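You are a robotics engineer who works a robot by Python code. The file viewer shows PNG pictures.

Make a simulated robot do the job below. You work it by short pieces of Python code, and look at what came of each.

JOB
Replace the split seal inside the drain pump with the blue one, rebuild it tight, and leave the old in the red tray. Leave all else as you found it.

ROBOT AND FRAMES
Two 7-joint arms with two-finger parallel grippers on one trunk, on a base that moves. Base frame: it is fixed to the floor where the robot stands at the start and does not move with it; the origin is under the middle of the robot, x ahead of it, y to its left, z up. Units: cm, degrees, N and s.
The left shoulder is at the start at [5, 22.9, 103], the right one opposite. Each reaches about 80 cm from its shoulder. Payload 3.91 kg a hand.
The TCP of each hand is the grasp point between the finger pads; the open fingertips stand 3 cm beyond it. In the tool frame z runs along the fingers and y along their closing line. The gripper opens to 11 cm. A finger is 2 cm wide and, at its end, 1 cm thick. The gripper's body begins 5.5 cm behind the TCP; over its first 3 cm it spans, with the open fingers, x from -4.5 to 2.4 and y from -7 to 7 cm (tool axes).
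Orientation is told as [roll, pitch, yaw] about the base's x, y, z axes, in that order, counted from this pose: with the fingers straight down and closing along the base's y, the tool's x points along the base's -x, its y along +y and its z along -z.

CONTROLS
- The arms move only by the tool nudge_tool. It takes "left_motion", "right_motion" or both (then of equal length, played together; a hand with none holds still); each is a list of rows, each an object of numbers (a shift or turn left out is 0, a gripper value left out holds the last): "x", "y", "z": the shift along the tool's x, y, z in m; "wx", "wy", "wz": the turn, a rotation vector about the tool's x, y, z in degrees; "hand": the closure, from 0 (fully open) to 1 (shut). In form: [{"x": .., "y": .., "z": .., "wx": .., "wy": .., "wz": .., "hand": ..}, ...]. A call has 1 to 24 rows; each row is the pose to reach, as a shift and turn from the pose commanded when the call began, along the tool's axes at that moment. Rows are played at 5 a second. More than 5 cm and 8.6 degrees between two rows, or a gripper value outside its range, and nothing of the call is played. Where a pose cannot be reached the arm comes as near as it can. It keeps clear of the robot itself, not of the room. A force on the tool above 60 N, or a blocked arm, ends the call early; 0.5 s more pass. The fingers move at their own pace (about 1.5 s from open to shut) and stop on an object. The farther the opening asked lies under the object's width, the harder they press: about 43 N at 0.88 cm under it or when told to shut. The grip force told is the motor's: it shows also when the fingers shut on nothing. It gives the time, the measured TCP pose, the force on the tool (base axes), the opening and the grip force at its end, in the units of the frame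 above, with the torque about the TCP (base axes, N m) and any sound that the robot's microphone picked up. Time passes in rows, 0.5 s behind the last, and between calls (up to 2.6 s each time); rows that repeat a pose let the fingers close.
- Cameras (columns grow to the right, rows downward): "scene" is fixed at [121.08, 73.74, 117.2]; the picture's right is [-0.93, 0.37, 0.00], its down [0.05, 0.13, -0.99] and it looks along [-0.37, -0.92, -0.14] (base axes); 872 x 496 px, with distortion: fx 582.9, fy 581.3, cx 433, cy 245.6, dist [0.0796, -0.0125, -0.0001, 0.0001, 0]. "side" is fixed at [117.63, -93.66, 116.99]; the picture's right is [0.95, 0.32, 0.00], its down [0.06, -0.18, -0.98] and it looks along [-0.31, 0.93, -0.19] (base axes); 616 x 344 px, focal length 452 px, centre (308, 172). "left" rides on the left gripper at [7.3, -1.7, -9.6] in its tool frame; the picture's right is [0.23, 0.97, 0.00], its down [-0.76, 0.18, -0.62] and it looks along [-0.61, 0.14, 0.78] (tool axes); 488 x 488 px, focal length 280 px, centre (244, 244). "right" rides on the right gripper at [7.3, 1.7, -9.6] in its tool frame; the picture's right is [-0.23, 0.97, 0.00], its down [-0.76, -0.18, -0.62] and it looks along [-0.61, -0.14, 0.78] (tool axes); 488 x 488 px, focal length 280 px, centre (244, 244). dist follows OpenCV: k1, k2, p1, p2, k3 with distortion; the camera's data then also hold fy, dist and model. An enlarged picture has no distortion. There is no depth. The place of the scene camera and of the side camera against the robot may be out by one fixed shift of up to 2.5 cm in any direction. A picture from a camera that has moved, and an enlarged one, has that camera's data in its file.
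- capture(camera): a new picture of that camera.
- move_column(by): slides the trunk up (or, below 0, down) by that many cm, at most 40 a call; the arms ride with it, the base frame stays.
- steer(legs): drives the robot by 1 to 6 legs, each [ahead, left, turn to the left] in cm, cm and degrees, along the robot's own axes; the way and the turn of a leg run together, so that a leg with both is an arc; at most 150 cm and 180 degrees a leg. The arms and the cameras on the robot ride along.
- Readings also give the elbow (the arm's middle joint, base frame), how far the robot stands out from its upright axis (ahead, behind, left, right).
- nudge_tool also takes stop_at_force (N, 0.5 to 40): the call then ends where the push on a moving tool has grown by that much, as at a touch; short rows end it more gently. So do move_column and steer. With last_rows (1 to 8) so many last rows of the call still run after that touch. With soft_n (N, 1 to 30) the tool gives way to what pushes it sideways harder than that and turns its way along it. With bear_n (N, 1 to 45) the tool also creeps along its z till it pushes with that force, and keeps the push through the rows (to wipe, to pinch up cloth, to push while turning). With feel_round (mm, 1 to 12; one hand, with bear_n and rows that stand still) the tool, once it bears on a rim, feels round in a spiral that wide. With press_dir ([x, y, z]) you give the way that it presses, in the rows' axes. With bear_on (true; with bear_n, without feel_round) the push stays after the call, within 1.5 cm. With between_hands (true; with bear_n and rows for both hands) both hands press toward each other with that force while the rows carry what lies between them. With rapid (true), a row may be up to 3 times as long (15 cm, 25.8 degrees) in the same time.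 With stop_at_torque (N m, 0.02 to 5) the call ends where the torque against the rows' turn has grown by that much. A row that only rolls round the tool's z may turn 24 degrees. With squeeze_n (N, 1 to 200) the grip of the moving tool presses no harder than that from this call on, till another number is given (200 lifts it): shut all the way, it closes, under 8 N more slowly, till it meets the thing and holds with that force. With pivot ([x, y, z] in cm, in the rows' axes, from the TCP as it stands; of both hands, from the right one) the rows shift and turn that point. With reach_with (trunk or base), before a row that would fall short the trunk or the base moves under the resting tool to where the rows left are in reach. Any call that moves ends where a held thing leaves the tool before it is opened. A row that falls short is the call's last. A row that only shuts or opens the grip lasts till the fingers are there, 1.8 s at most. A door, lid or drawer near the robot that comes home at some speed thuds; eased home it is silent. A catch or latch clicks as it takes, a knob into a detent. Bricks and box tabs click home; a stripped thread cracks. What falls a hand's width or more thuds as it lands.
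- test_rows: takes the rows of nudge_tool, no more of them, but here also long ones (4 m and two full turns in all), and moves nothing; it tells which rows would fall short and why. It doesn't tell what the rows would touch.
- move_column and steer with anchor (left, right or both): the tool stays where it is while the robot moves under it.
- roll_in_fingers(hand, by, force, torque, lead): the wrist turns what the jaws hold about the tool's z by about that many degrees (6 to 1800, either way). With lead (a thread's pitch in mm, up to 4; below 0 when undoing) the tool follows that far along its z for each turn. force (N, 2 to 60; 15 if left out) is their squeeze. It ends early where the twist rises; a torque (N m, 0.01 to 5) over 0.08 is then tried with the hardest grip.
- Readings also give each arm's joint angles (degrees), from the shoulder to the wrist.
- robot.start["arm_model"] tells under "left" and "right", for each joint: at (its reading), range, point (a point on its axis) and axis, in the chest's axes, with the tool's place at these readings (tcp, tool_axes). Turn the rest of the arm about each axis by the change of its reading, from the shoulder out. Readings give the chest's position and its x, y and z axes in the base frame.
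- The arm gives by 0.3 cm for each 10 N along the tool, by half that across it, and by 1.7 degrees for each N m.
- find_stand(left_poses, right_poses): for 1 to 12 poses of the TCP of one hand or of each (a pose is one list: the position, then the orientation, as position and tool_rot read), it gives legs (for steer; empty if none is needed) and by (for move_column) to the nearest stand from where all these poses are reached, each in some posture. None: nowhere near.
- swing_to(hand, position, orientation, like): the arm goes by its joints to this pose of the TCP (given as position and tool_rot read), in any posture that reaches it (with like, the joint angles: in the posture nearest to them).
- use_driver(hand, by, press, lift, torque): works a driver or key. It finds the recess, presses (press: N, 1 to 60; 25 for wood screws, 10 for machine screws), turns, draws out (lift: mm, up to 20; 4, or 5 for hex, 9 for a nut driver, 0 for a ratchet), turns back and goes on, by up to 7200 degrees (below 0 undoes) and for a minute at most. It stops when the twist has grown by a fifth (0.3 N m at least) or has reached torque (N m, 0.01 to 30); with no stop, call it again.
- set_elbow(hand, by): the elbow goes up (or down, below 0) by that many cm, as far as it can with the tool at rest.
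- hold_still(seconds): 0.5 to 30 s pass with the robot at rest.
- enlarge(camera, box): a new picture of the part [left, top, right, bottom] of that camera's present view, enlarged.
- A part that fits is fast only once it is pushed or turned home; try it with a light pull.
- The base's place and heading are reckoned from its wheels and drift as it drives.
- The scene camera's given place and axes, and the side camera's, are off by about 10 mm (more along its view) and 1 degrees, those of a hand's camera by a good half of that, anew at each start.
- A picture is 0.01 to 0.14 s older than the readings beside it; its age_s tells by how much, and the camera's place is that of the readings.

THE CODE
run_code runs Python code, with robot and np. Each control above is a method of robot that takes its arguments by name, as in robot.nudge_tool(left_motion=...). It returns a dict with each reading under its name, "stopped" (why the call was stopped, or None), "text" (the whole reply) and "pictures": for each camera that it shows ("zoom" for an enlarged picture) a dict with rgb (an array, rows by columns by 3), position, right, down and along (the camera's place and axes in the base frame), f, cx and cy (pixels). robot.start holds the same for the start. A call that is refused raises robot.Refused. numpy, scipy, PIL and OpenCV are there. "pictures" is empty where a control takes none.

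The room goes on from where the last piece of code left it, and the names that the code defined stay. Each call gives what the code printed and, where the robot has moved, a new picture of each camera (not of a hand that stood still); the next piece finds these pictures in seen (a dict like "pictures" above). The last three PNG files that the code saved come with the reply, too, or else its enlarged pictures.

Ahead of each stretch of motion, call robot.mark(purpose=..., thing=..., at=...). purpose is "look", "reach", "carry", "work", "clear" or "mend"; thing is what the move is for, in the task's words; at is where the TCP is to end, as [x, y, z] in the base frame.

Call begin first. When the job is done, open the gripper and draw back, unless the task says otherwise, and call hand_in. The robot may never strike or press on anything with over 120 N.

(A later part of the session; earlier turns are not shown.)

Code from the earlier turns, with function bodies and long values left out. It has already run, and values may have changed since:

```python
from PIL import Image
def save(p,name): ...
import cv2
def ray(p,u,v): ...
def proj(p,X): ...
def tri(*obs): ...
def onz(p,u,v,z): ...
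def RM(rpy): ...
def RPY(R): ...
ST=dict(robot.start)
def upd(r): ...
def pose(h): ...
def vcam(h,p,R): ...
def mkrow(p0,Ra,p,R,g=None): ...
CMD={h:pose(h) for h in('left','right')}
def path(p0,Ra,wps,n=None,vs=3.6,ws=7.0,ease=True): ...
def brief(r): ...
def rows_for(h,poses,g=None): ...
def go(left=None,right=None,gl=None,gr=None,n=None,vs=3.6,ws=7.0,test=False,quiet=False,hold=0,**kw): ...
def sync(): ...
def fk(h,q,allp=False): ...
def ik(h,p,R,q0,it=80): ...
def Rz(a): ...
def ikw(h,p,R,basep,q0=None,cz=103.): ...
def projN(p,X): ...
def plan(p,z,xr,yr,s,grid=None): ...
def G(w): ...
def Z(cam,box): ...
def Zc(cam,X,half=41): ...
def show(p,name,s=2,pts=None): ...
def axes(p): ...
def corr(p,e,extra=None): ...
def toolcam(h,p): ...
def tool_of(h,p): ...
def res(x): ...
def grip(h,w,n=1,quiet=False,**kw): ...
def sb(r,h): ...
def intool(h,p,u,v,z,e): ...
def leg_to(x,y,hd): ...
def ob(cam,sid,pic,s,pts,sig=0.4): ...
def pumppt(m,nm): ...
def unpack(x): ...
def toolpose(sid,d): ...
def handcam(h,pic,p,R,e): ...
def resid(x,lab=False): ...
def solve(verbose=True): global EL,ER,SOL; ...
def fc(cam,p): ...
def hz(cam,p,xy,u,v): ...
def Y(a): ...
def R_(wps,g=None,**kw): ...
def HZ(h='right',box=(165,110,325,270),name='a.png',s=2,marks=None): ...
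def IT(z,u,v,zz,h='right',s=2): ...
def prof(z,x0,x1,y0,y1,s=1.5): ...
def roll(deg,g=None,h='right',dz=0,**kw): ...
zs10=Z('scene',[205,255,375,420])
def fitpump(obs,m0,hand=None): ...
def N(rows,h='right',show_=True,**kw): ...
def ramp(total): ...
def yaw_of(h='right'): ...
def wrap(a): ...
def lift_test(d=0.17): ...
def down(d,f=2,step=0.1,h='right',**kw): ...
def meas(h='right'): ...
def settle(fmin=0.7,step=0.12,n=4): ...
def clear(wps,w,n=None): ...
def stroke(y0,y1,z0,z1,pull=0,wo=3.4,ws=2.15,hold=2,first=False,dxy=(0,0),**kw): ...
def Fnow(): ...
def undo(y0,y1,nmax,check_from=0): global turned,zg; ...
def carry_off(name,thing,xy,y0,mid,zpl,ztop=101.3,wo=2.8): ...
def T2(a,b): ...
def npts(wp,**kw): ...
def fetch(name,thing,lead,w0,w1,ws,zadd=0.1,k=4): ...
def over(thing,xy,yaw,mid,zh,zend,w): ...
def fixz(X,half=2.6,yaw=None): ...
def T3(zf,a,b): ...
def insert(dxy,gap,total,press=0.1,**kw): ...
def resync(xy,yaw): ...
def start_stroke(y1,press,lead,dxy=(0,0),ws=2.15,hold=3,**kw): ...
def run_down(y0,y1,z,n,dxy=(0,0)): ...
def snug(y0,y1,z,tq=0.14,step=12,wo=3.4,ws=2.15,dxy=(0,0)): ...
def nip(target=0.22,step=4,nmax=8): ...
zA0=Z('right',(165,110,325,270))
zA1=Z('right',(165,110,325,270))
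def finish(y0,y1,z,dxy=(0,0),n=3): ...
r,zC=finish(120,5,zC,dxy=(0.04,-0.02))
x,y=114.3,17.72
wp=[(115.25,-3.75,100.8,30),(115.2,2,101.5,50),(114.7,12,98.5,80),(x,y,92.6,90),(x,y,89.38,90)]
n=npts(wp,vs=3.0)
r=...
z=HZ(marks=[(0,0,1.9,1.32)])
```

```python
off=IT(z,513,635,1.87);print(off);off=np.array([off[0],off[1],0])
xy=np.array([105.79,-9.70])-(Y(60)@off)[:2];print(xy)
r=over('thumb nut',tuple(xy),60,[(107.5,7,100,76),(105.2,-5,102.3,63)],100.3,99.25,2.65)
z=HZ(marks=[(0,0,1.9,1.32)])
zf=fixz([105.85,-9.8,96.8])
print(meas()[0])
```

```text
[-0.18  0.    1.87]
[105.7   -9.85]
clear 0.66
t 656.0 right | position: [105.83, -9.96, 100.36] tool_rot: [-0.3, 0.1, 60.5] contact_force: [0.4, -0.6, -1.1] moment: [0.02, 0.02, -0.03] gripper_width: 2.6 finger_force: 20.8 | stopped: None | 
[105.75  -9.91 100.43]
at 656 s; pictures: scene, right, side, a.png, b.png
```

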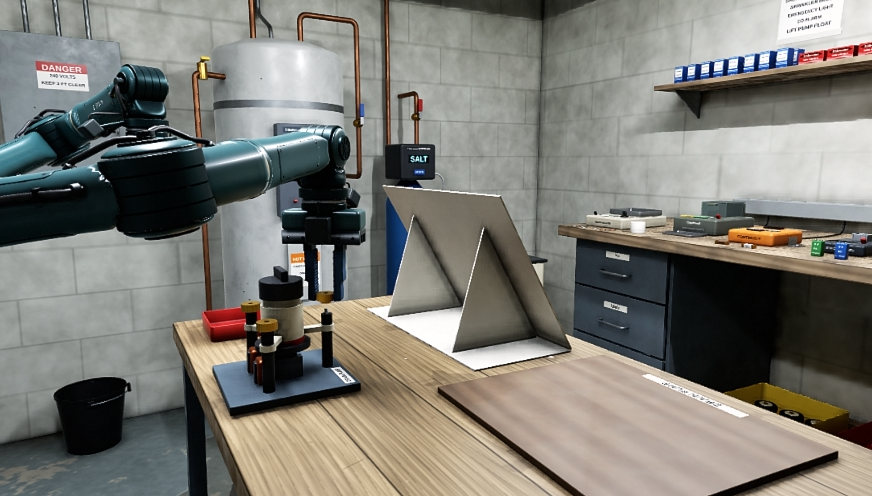

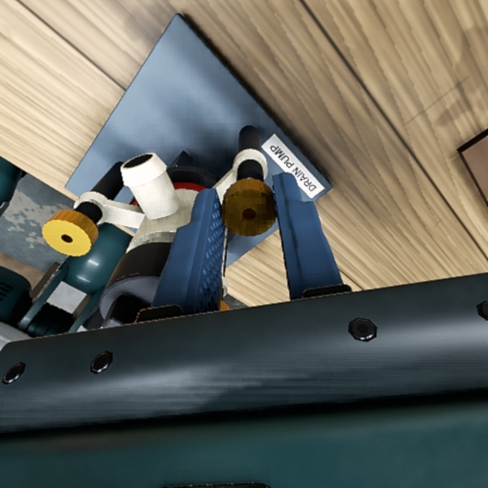

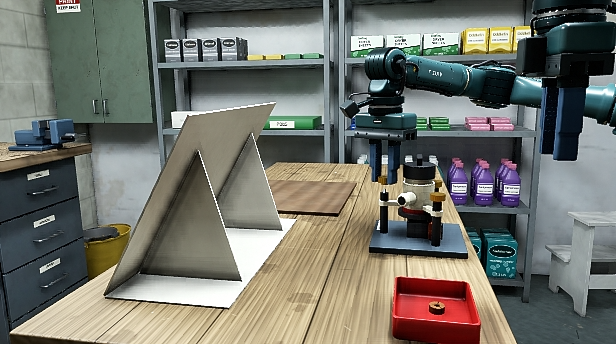

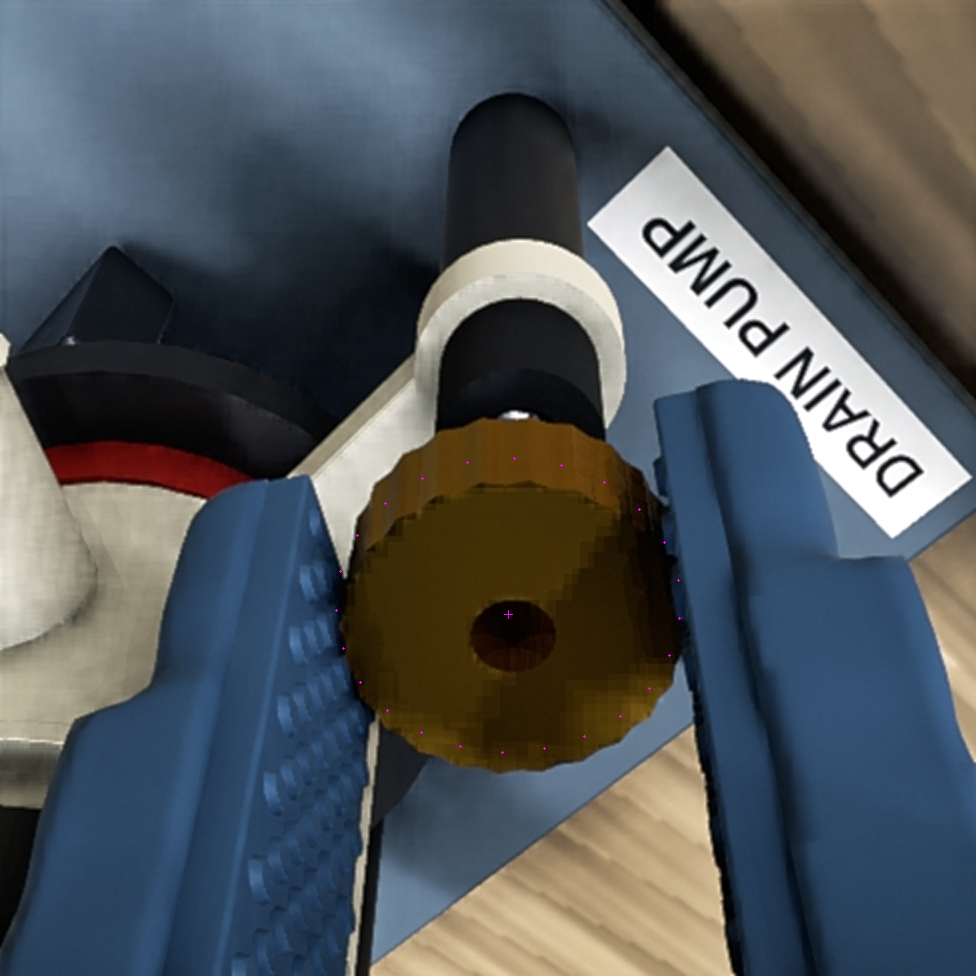

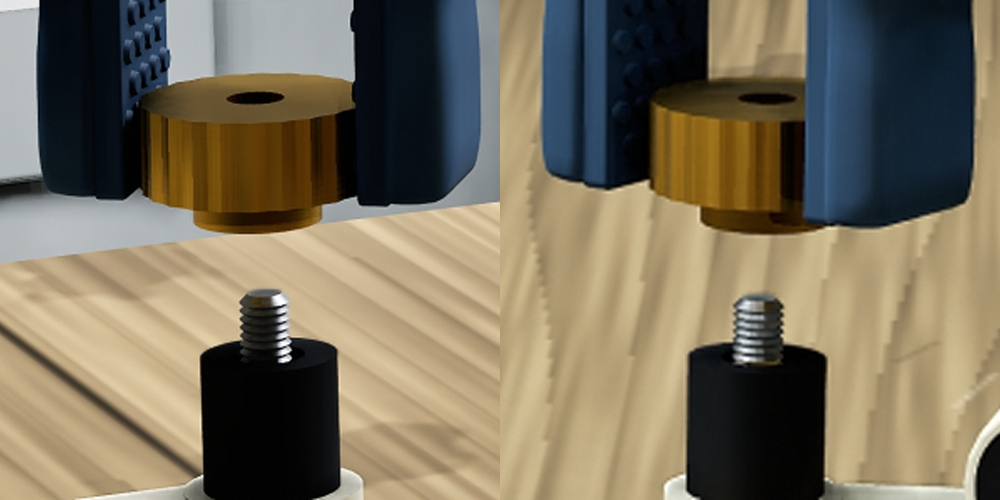

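```python
nut=T3(zf,(255.5,98),(767,98));tip=T3(zf,(263.5,294),(758,298));print('nut',nut,'tip',tip)
print('ear top L/R',IT(z,414,372,6.42),IT(z,627,370,6.42),'front',IT(z,520,272,6.42))
print('spacer top front edge',IT(z,520,368,4.77),'spacer base front',IT(z,520,298,6.42))
e=(IT(z,414,372,6.42)+IT(z,627,370,6.42))/2;e[2]=0;print(Y(60)@(e-off))
```

```text
nut (array([105.89,  -9.81,  98.64]), [0.01, 0.01]) tip (array([105.84,  -9.86,  96.29]), [0.01, 0.01])
ear top L/R [ 0.13 -0.86  6.42] [-0.33  1.16  6.42] front [0.86 0.36 6.42]
spacer top front edge [0.66 0.29 4.77] spacer base front [0.62 0.31 6.42]
[-0.16  0.01  0.  ]
at 656 s; pictures: none, as the robot has not moved
```

```python
r=insert((-0.08,-0.03),0.85,1.15,press=0.08)
F=r['right_mean force']
if not r['stopped'] and F[2]<5:
    robot.mark(purpose='work',thing='thumb nut',at=[105.75,-9.72,98.9])
    p,R=CMD['right'];c=R.T@np.array([F[0]/35,F[1]/35,0])/100
    press=0.1 if F[2]<1 else 0.02
    rows=[dict(x=float(c[0]),y=float(c[1]),z=press/100)]
    for a in ramp(115):
        e=R.T@((Y(60)-Y(60-a))@off)/100
        rows.append(dict(x=float(c[0]+e[0]),y=float(c[1]+e[1]),z=float((press+0.04*a/115)/100),wz=float(a)))
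    r=N(rows+[rows[-1]]*2);F=r['right_mean force'];print(CMD['right'][0])
    zf0=fixz([105.85,-9.8,96.8])
    p,R=CMD['right'];c=R.T@np.array([F[0]/25,F[1]/25,0])/100
    r=N([dict(x=float(c[0]),y=float(c[1]),z=-(0.18+max(F[2],0)*0.05)/100)]*3)
zf=fixz([105.85,-9.8,96.8]);print(CMD['right'][0],meas()[0])
```

```text
t 657.7 p [105.72, -9.95, 99.16] rot [-0.4, 0.1, 60.6] F [0.94, -2.53, 0.62] M [-0.03, -0.07, 0.0] w 2.6 fg 20.9 
t 659.6 p [105.73, -9.6, 99.11] rot [0.0, -0.3, -55.0] F [2.24, 1.5, 4.38] M [0.03, -0.07, 0.04] w 2.6 fg 21.3 
[105.63  -9.66  98.93]
t 660.3 p [105.73, -9.6, 99.11] rot [0.0, -0.2, -54.9] F [0.84, -0.75, -3.78] M [0.0, 0.0, -0.06] w 2.6 fg 21.3 
[105.72  -9.6   99.33] [105.71  -9.61  99.14]
at 660 s; pictures: scene, right, side, b.png
```

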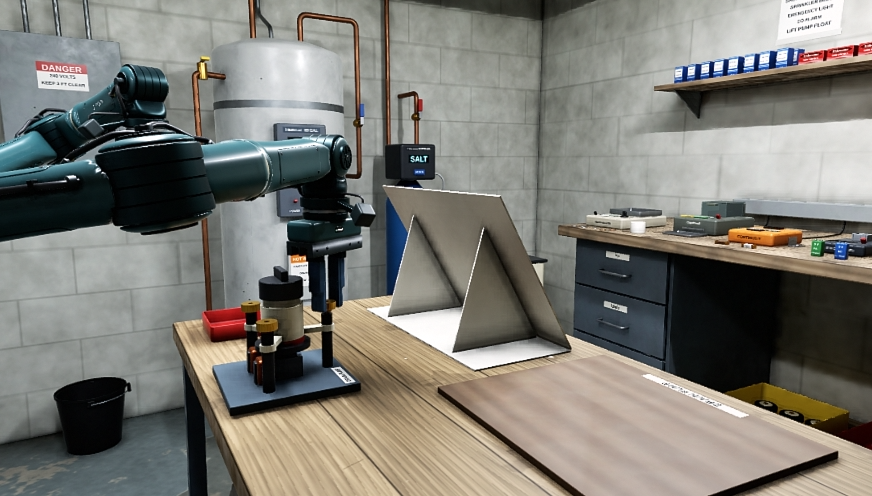

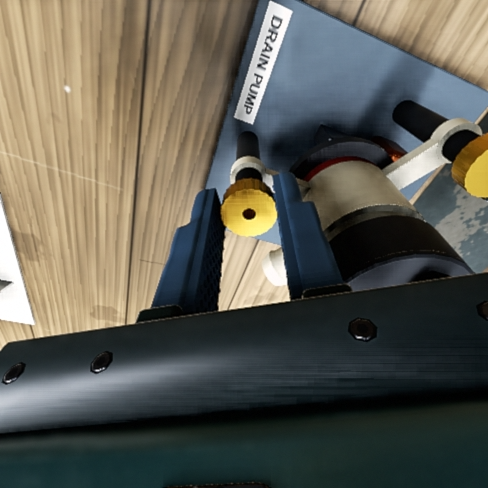

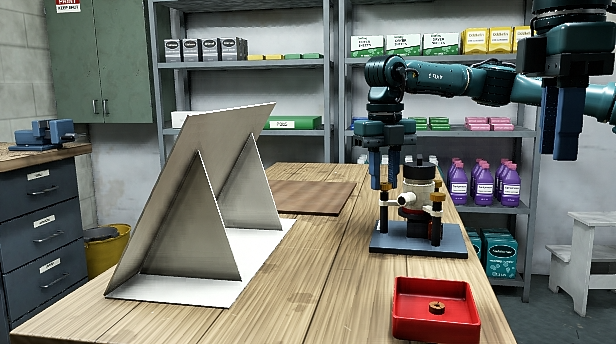

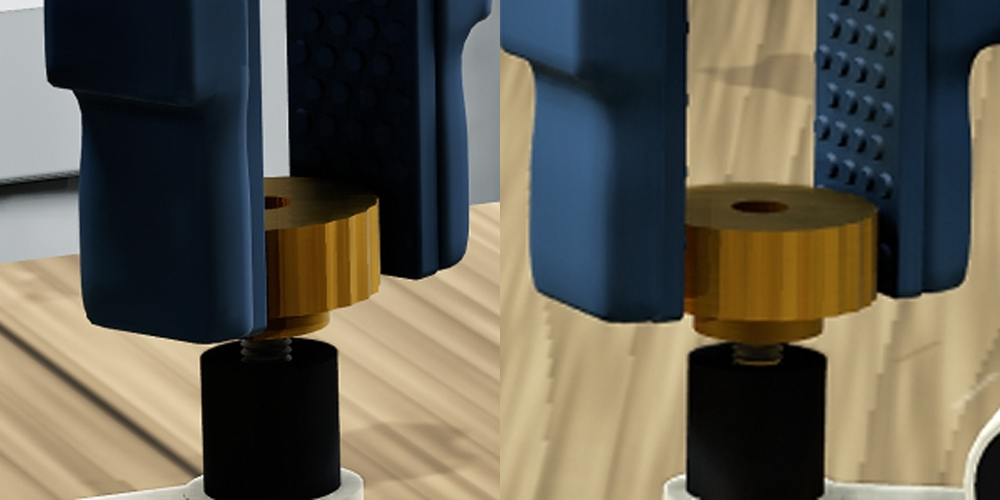

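```python
zA=run_down(60,-55,99.18,10,dxy=(0.08,-0.19))
if abs(ST['right_moment'][2])<0.09 and not ST['stopped']:
    r,zA=finish(60,-55,zA)
    if r['stopped'] and ST['right_tool_rot'][2]>-52:
        r=N([dict(wz=3.),dict(wz=6.),dict(wz=8.)])
zf=fixz([105.85,-9.8,96.8]);print(CMD['right'][0],yaw_of(),zA)
```

```text
t 664.8 p [105.8, -9.7, 99.04] rot [0.0, -0.1, -54.9] F [-1.5, 1.2, -0.5] M [-0.04, 0.12, 0.05] w 2.6 fg 21.7 
t 668.8 p [105.8, -9.7, 99.03] rot [0.1, -0.4, -55.0] F [-0.1, 3.3, 0.4] M [0.05, 0.09, 0.01] w 2.58 fg 21.2 
t 672.8 p [105.8, -9.71, 99.03] rot [0.0, -0.3, -54.6] F [-0.4, 3.2, 0.4] M [0.05, 0.1, 0.01] w 2.56 fg 17.4 
t 676.9 p [105.78, -9.69, 99.17] rot [0.0, -0.3, -54.8] F [-1.7, 2.9, 1.7] M [0.0, 0.15, 0.02] w 2.56 fg 17.5 
t 681.4 p [105.79, -9.68, 99.17] rot [-0.2, -0.1, -54.8] F [-3.2, 0.2, 3.2] M [0.05, -0.02, 0.04] w 2.58 fg 20.8 
t 686.1 p [105.83, -9.86, 99.0] rot [0.1, -0.4, -54.5] F [1.1, -0.3, 0.1] M [-0.01, -0.02, -0.02] w 2.61 fg 21.5 
t 690.2 p [105.83, -9.7, 98.91] rot [-0.1, -0.2, -55.1] F [-2.7, 3.0, 0.8] M [0.05, 0.0, 0.03] w 2.6 fg 21.1 
t 694.2 p [105.85, -9.73, 98.87] rot [-0.1, -0.4, -54.5] F [-0.4, 0.5, 0.1] M [-0.01, 0.03, 0.01] w 2.58 fg 21.1 
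t 698.5 p [105.73, -9.78, 98.96] rot [0.1, -0.3, -54.7] F [1.6, 2.4, 0.2] M [-0.05, -0.02, -0.01] w 2.57 fg 19.6 
t 702.6 p [105.77, -9.81, 98.94] rot [-0.1, -0.2, -54.9] F [0.5, 0.5, 0.2] M [0.03, -0.01, 0.01] w 2.57 fg 17.2 
t 707.8 p [105.83, -9.78, 98.85] rot [0.0, 0.0, -54.7] F [-1.6, 0.8, 0.3] M [0.07, 0.11, 0.05] w 2.57 fg 21.3 
t 712.5 p [105.85, -9.77, 98.88] rot [-0.1, -0.1, -7.7] F [0.0, 0.5, -0.5] M [0.05, 0.0, -0.09] w 2.62 fg 20.8 stopped in row 7 (right hand): the torque grew by the amount asked; the commanded pose is now the measured one stopped in row 7 (right hand): the torque grew by the amount asked; the commanded pose is now the measured one
resync [105.8   -9.79  98.8 ] [-0.1, -0.1, -7.7]
t 713.4 p [105.87, -9.78, 98.87] rot [-0.1, 0.1, -14.8] F [-0.6, 0.9, 0.7] M [-0.03, 0.02, 0.22] w 2.59 fg 21.7 
[105.8   -9.79  98.8 ] -15.7 98.79655555555553
at 713 s; pictures: scene, right, side, b.png
```

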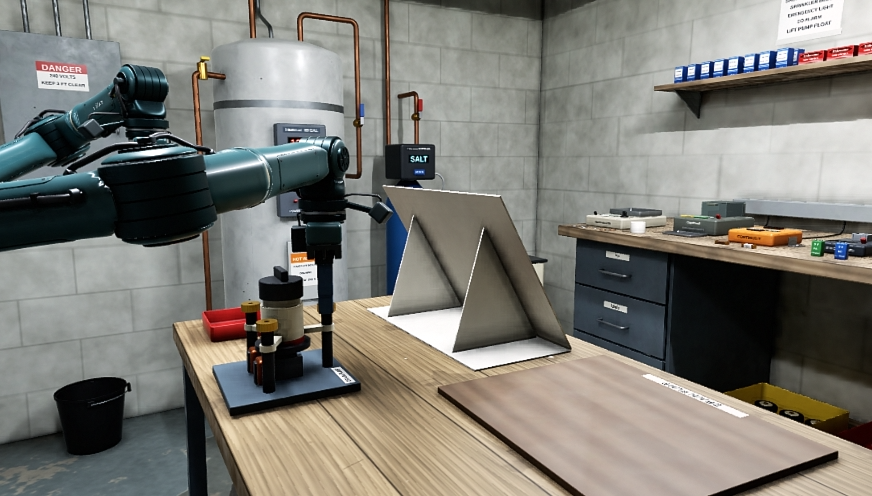

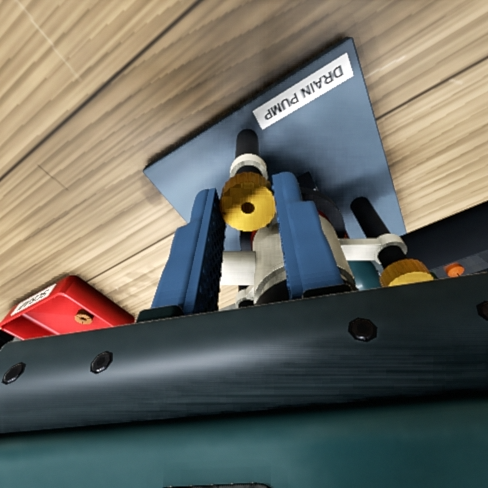

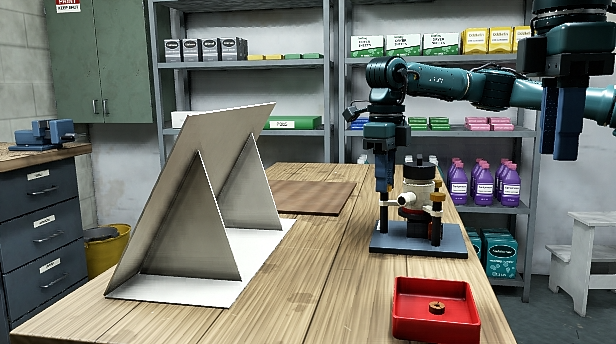

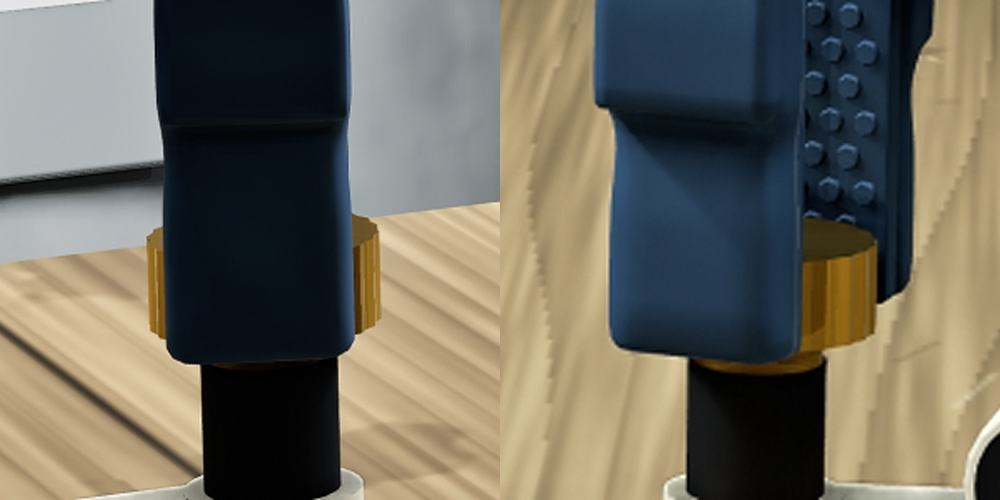

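```python
r=N([dict(wz=2.),dict(wz=4.)])
if r['right_moment'][2]>=0.24 and 'heard' not in r:
    robot.mark(purpose='clear',thing='thumb nut',at=[122,3,112])
    N([dict(hand=float(G(3.4)))],show_=False)
    y=yaw_of()
    wp=[(105.75,-9.79,103,y),(106,-8.5,108.5,y+8),(113,-2,112,20),(122,3,112,50)]
    print(clear(wp,3.4))
    n=npts(wp,vs=3.2)
    r=R_(wp,g=[3.4]*6+[7]*(n-6),n=n)
z1=Z('scene',[205,255,375,420])
Image.fromarray(np.vstack([z1['rgb'],zs10['rgb']]).astype(np.uint8)).save('a.png')
z2=Z('side',[340,140,520,344]);Image.fromarray(cv2.resize(z2['rgb'].astype(np.uint8),None,fx=2,fy=2,interpolation=cv2.INTER_CUBIC)).save('b.png')
```

```text
t 714.0 p [105.84, -9.77, 98.87] rot [0.0, -0.1, -18.9] F [-1.1, -0.1, -0.3] M [0.0, 0.0, 0.16] w 2.6 fg 22.0
at 714 s; pictures: scene, right, side, a.png, b.png
```

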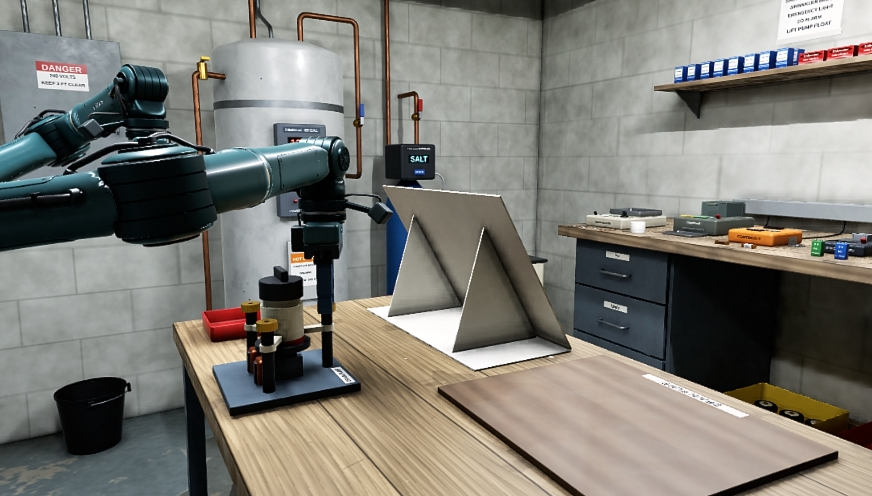

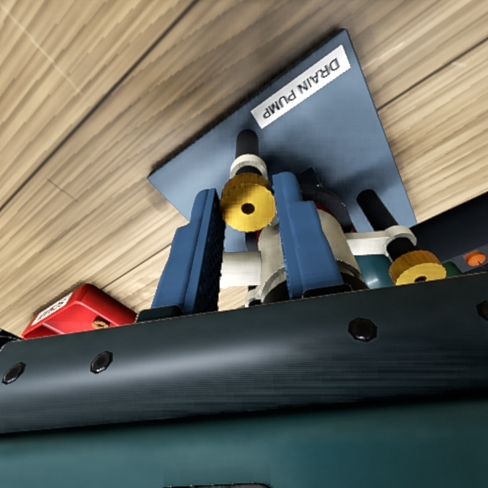

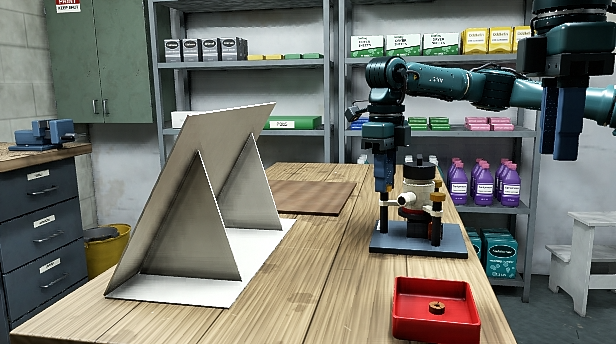

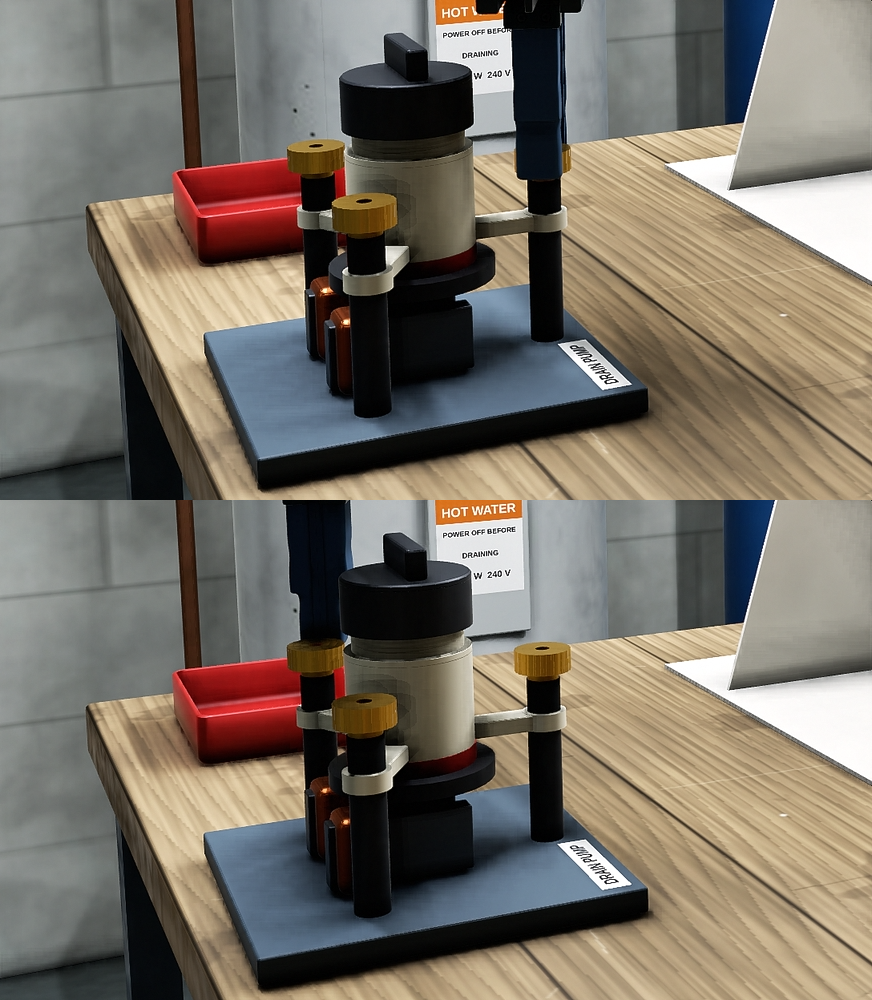

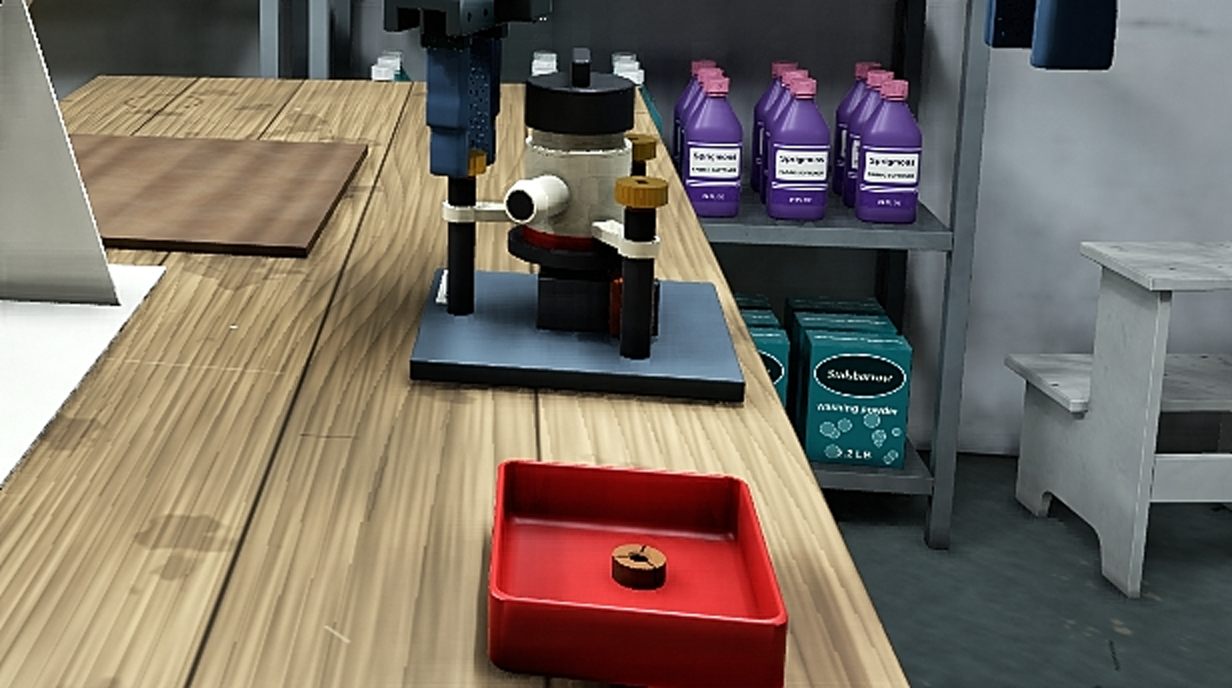

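```python
bx=(208,163,290,245)
h0=Z('right',bx);s0=Z('scene',[310,296,342,314])
r=N([dict(wz=2.5),dict(wz=5.)])
h1=Z('right',bx);s1=Z('scene',[310,296,342,314])
Image.fromarray(np.hstack([h0['rgb'],h1['rgb']]).astype(np.uint8)).save('a.png')
Image.fromarray(np.vstack([s0['rgb'],s1['rgb']]).astype(np.uint8)).save('b.png')
```

```text
t 714.6 p [105.88, -9.79, 98.87] rot [-0.2, -0.1, -24.0] F [-0.3, -1.2, -0.8] M [-0.01, -0.01, 0.13] w 2.59 fg 21.8
at 715 s; pictures: scene, right, side, a.png, b.png
```

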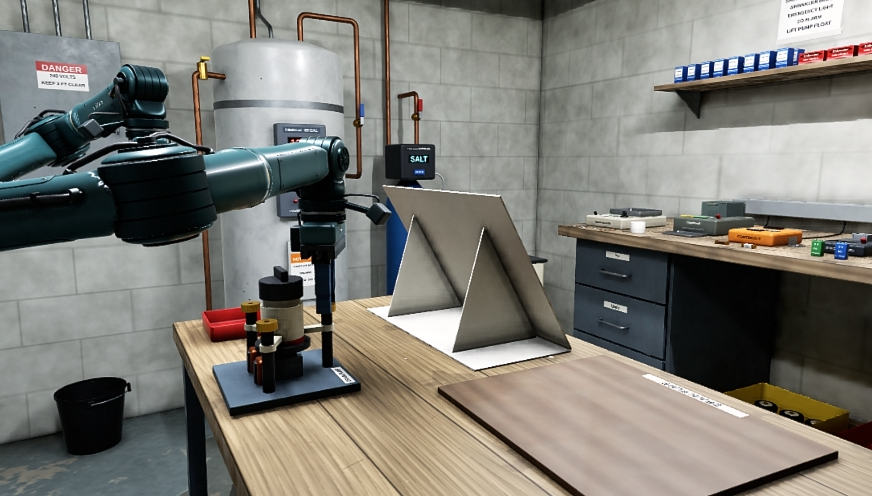

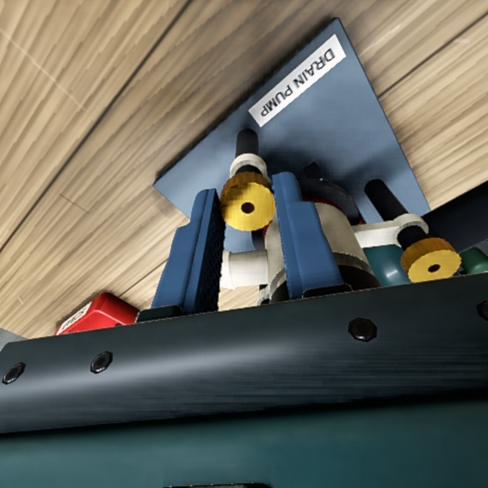

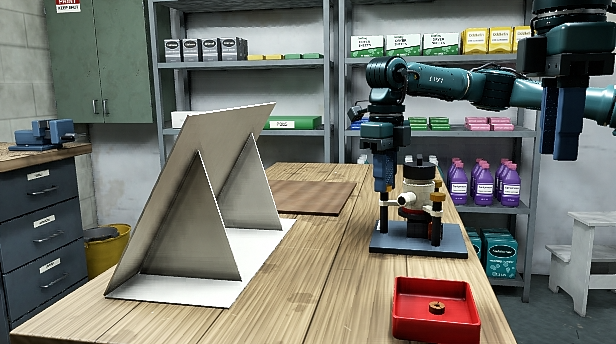

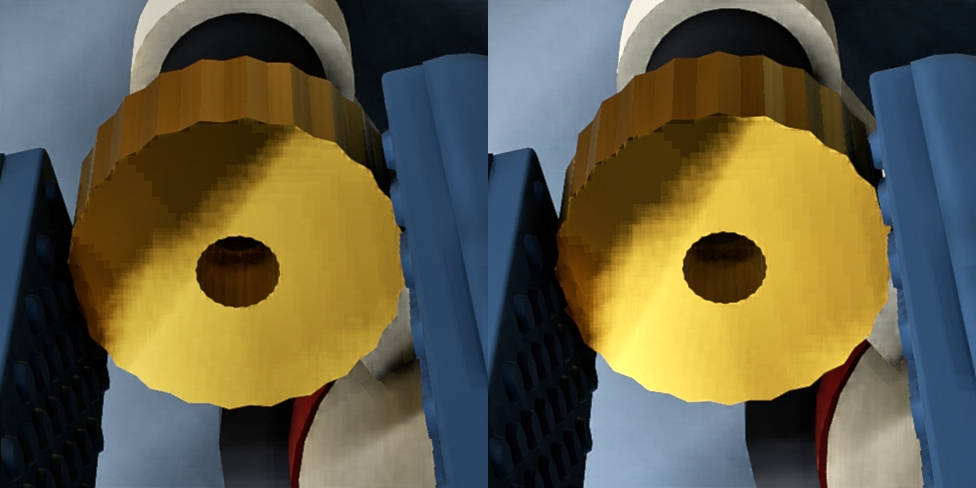

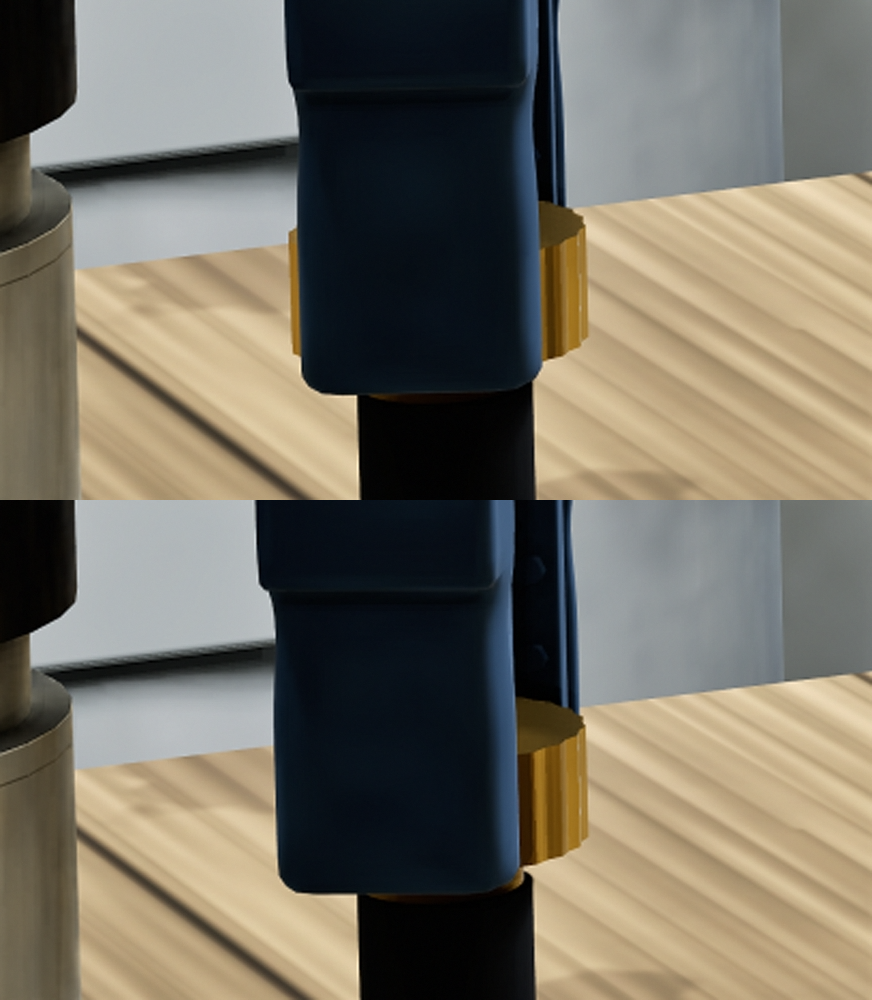

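```python
N([dict(hand=float(G(1.8)))])
H=[Z('right',bx)];S=[Z('scene',[310,296,342,314])]
for i in range(4):
    r=N([dict(wz=2.)]);H.append(Z('right',bx));S.append(Z('scene',[310,296,342,314]))
    if r['stopped'] or r['right_moment'][2]>=0.26 or 'heard' in r:break
Image.fromarray(np.vstack([h['rgb'][20:170] for h in H]+[np.vstack([h['rgb'][370:420] for h in H])]).astype(np.uint8)).save('a.png')
Image.fromarray(np.vstack([s['rgb'][190:390,400:640] for s in S]).astype(np.uint8)).save('b.png')
```

```text
t 714.9 p [105.88, -9.79, 98.87] rot [-0.2, 0.1, -24.0] F [-0.25, -0.39, 0.23] M [-0.03, 0.01, 0.18] w 2.59 fg 41.6 
t 715.4 p [105.88, -9.79, 98.87] rot [-0.1, 0.0, -25.8] F [-0.1, -0.2, -0.5] M [0.02, 0.01, 0.19] w 2.59 fg 41.5 
t 715.9 p [105.84, -9.78, 98.87] rot [-0.1, -0.1, -28.0] F [-0.1, -0.1, 0.6] M [0.0, 0.04, 0.19] w 2.58 fg 40.9 
t 716.4 p [105.84, -9.78, 98.87] rot [0.0, -0.1, -29.9] F [-0.4, 0.4, 0.4] M [0.0, -0.02, 0.12] w 2.58 fg 40.7 
t 716.8 p [105.85, -9.79, 98.87] rot [-0.1, -0.1, -31.8] F [0.2, 0.3, 0.7] M [0.02, 0.0, 0.14] w 2.56 fg 39.6
at 717 s; pictures: scene, right, side, a.png, b.png
```

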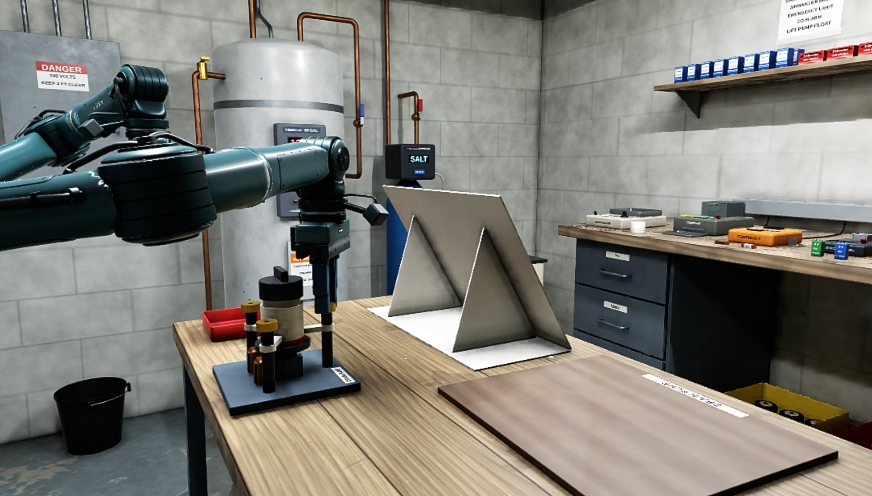

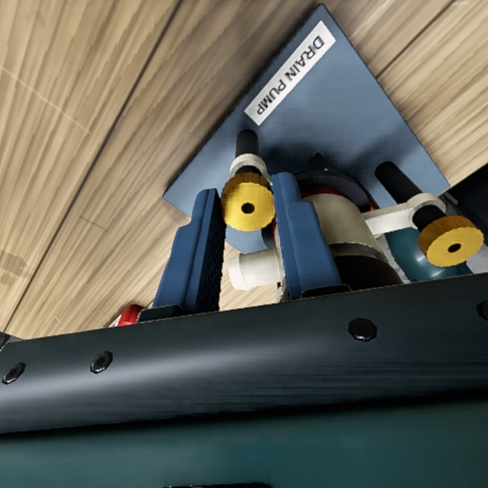

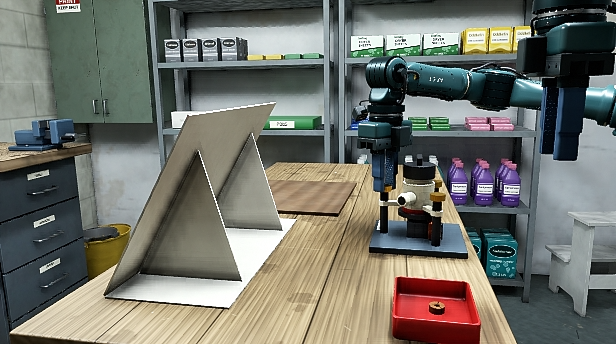

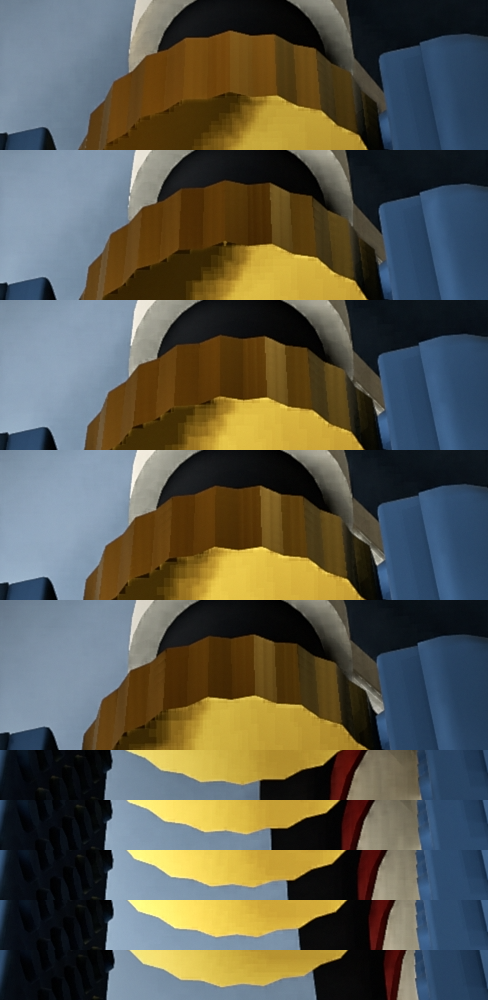

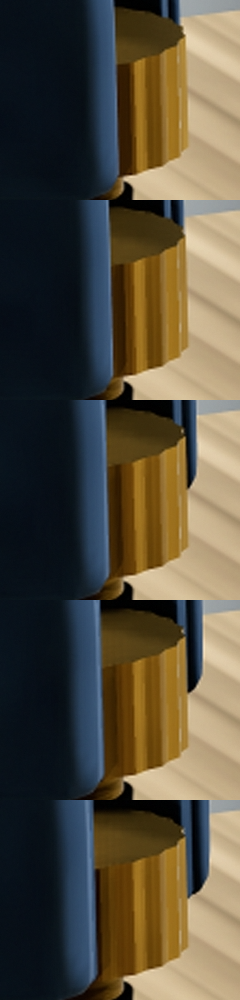

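```python
a=np.vstack([cv2.resize(q['rgb'][180:290,160:345].astype(np.uint8),None,fx=4,fy=4,interpolation=cv2.INTER_CUBIC) for q in(zA0,zA1)])
Image.fromarray(a).save('a.png')
a=np.vstack([cv2.resize(q['rgb'][330:380,160:345].astype(np.uint8),None,fx=4,fy=4,interpolation=cv2.INTER_CUBIC) for q in(zA0,zA1)])
Image.fromarray(np.clip(a.astype(float)*2.2,0,255).astype(np.uint8)).save('b.png')
```

```text
at 717 s; pictures: a.png, b.png
```

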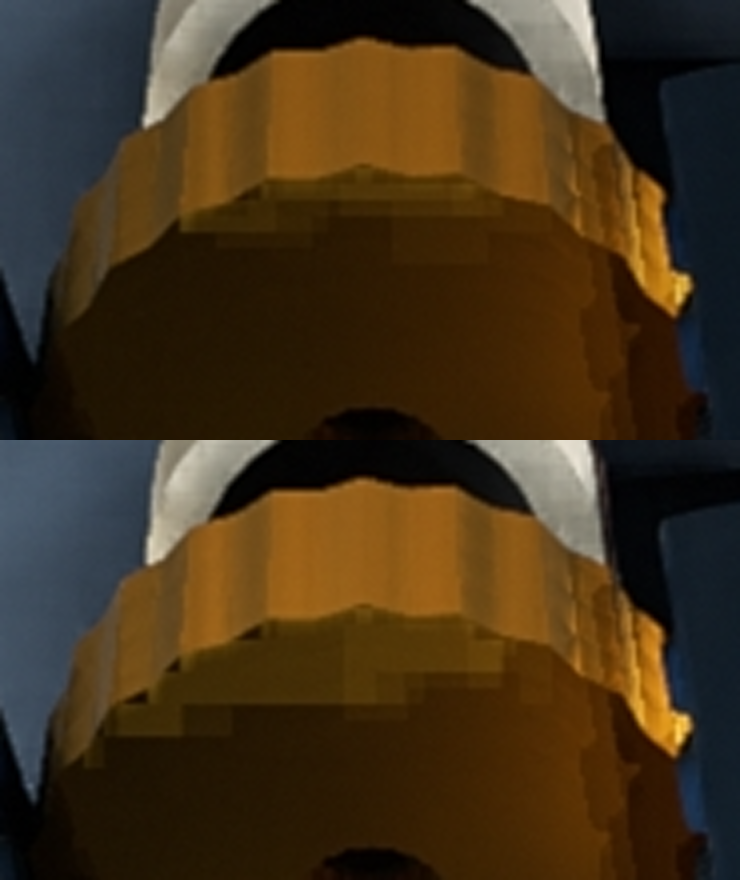

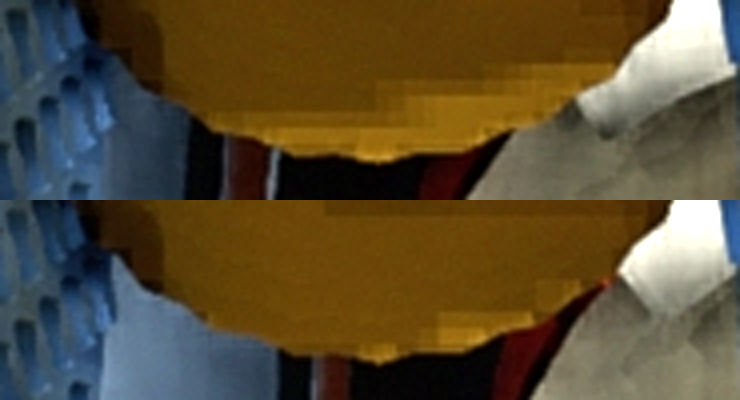

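```python
H=[Z('right',bx)];S=[Z('scene',[310,296,342,314])]
for i in range(4):
    r=N([dict(wz=2.5)]);H.append(Z('right',bx));S.append(Z('scene',[310,296,342,314]))
    if r['stopped'] or r['right_moment'][2]>=0.25 or 'heard' in r:break
Image.fromarray(np.vstack([h['rgb'][20:170] for h in H]+[np.vstack([h['rgb'][370:420] for h in H])]).astype(np.uint8)).save('a.png')
Image.fromarray(np.vstack([s['rgb'][190:390,400:640] for s in S]).astype(np.uint8)).save('b.png')
```

```text
t 717.3 p [105.85, -9.79, 98.87] rot [-0.2, 0.1, -34.4] F [-0.4, 0.0, -0.2] M [0.02, -0.04, 0.24] w 2.55 fg 39.4 
t 717.8 p [105.84, -9.79, 98.87] rot [0.1, -0.1, -36.5] F [1.5, 0.7, 0.2] M [-0.01, -0.06, 0.28] w 2.52 fg 39.5
at 718 s; pictures: scene, right, side, a.png, b.png
```

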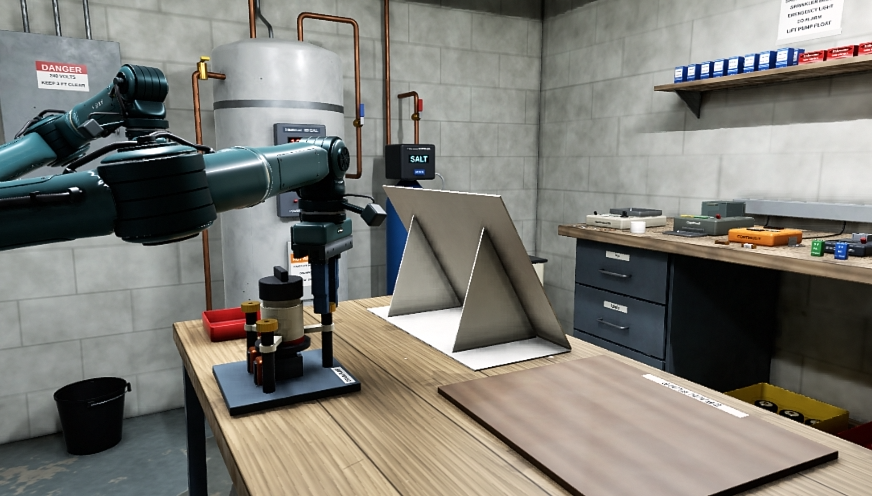

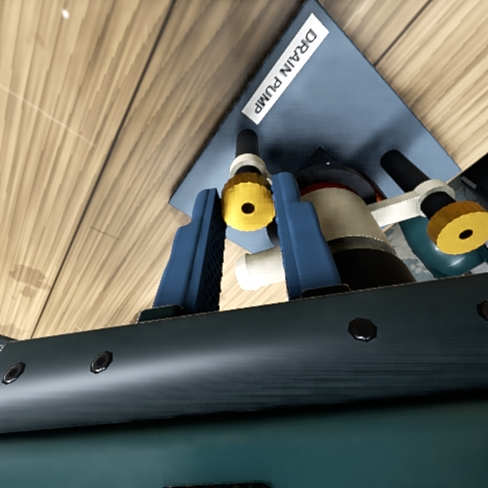

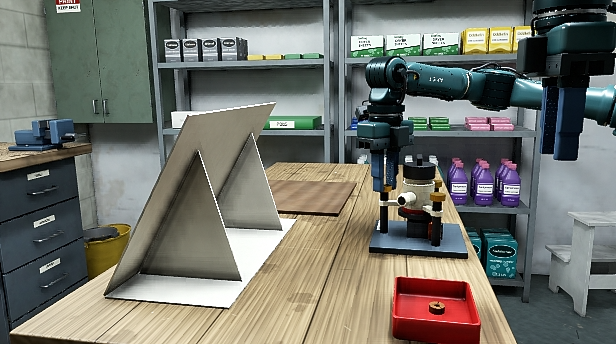

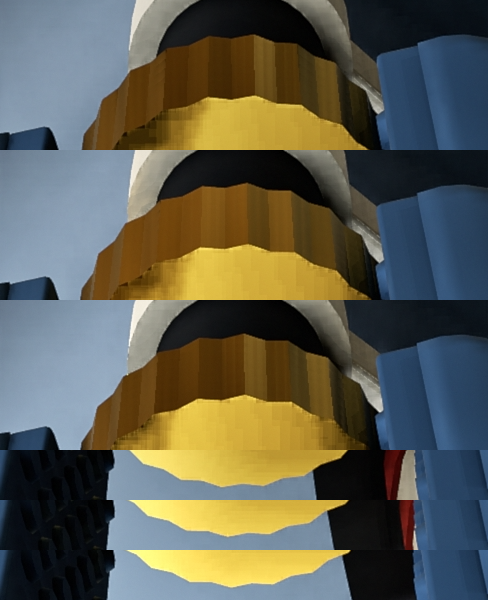

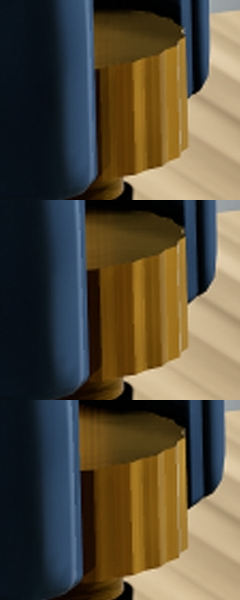

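```python
robot.mark(purpose='clear',thing='thumb nut',at=[124,5,112])
N([dict(hand=float(G(3.4)))],show_=False)
y=yaw_of()
wp=[(105.72,-9.79,103,y),(106,-8.5,108.5,y+8),(113,-2,112,10),(124,5,112,45)]
print(clear(wp,3.4))
n=npts(wp,vs=3.2)
r=R_(wp,g=[3.4]*6+[8]*(n-6),n=n)
z1=Z('scene',[205,255,375,420])
Image.fromarray(np.vstack([z1['rgb'],zs10['rgb']]).astype(np.uint8)).save('a.png')
z2=Z('side',[340,140,520,344]);Image.fromarray(cv2.resize(z2['rgb'].astype(np.uint8),None,fx=2,fy=2,interpolation=cv2.INTER_CUBIC)).save('b.png')
Image.fromarray(np.vstack([robot.start['pictures']['scene']['rgb'],robot.capture(camera='scene')['pictures']['scene']['rgb']]).astype(np.uint8)).save('c.png')
```

```text
0.98
t 722.3 right | position: [124.1, 5.35, 112.0] tool_rot: [0.0, 0.5, 45.5] contact_force: [-0.1, 0.5, 0.2] moment: [-0.03, -0.01, 0.01] gripper_width: 7.93 finger_force: 0.1 | stopped: None |
at 722 s; pictures: scene, right, side, a.png, b.png, c.png
```

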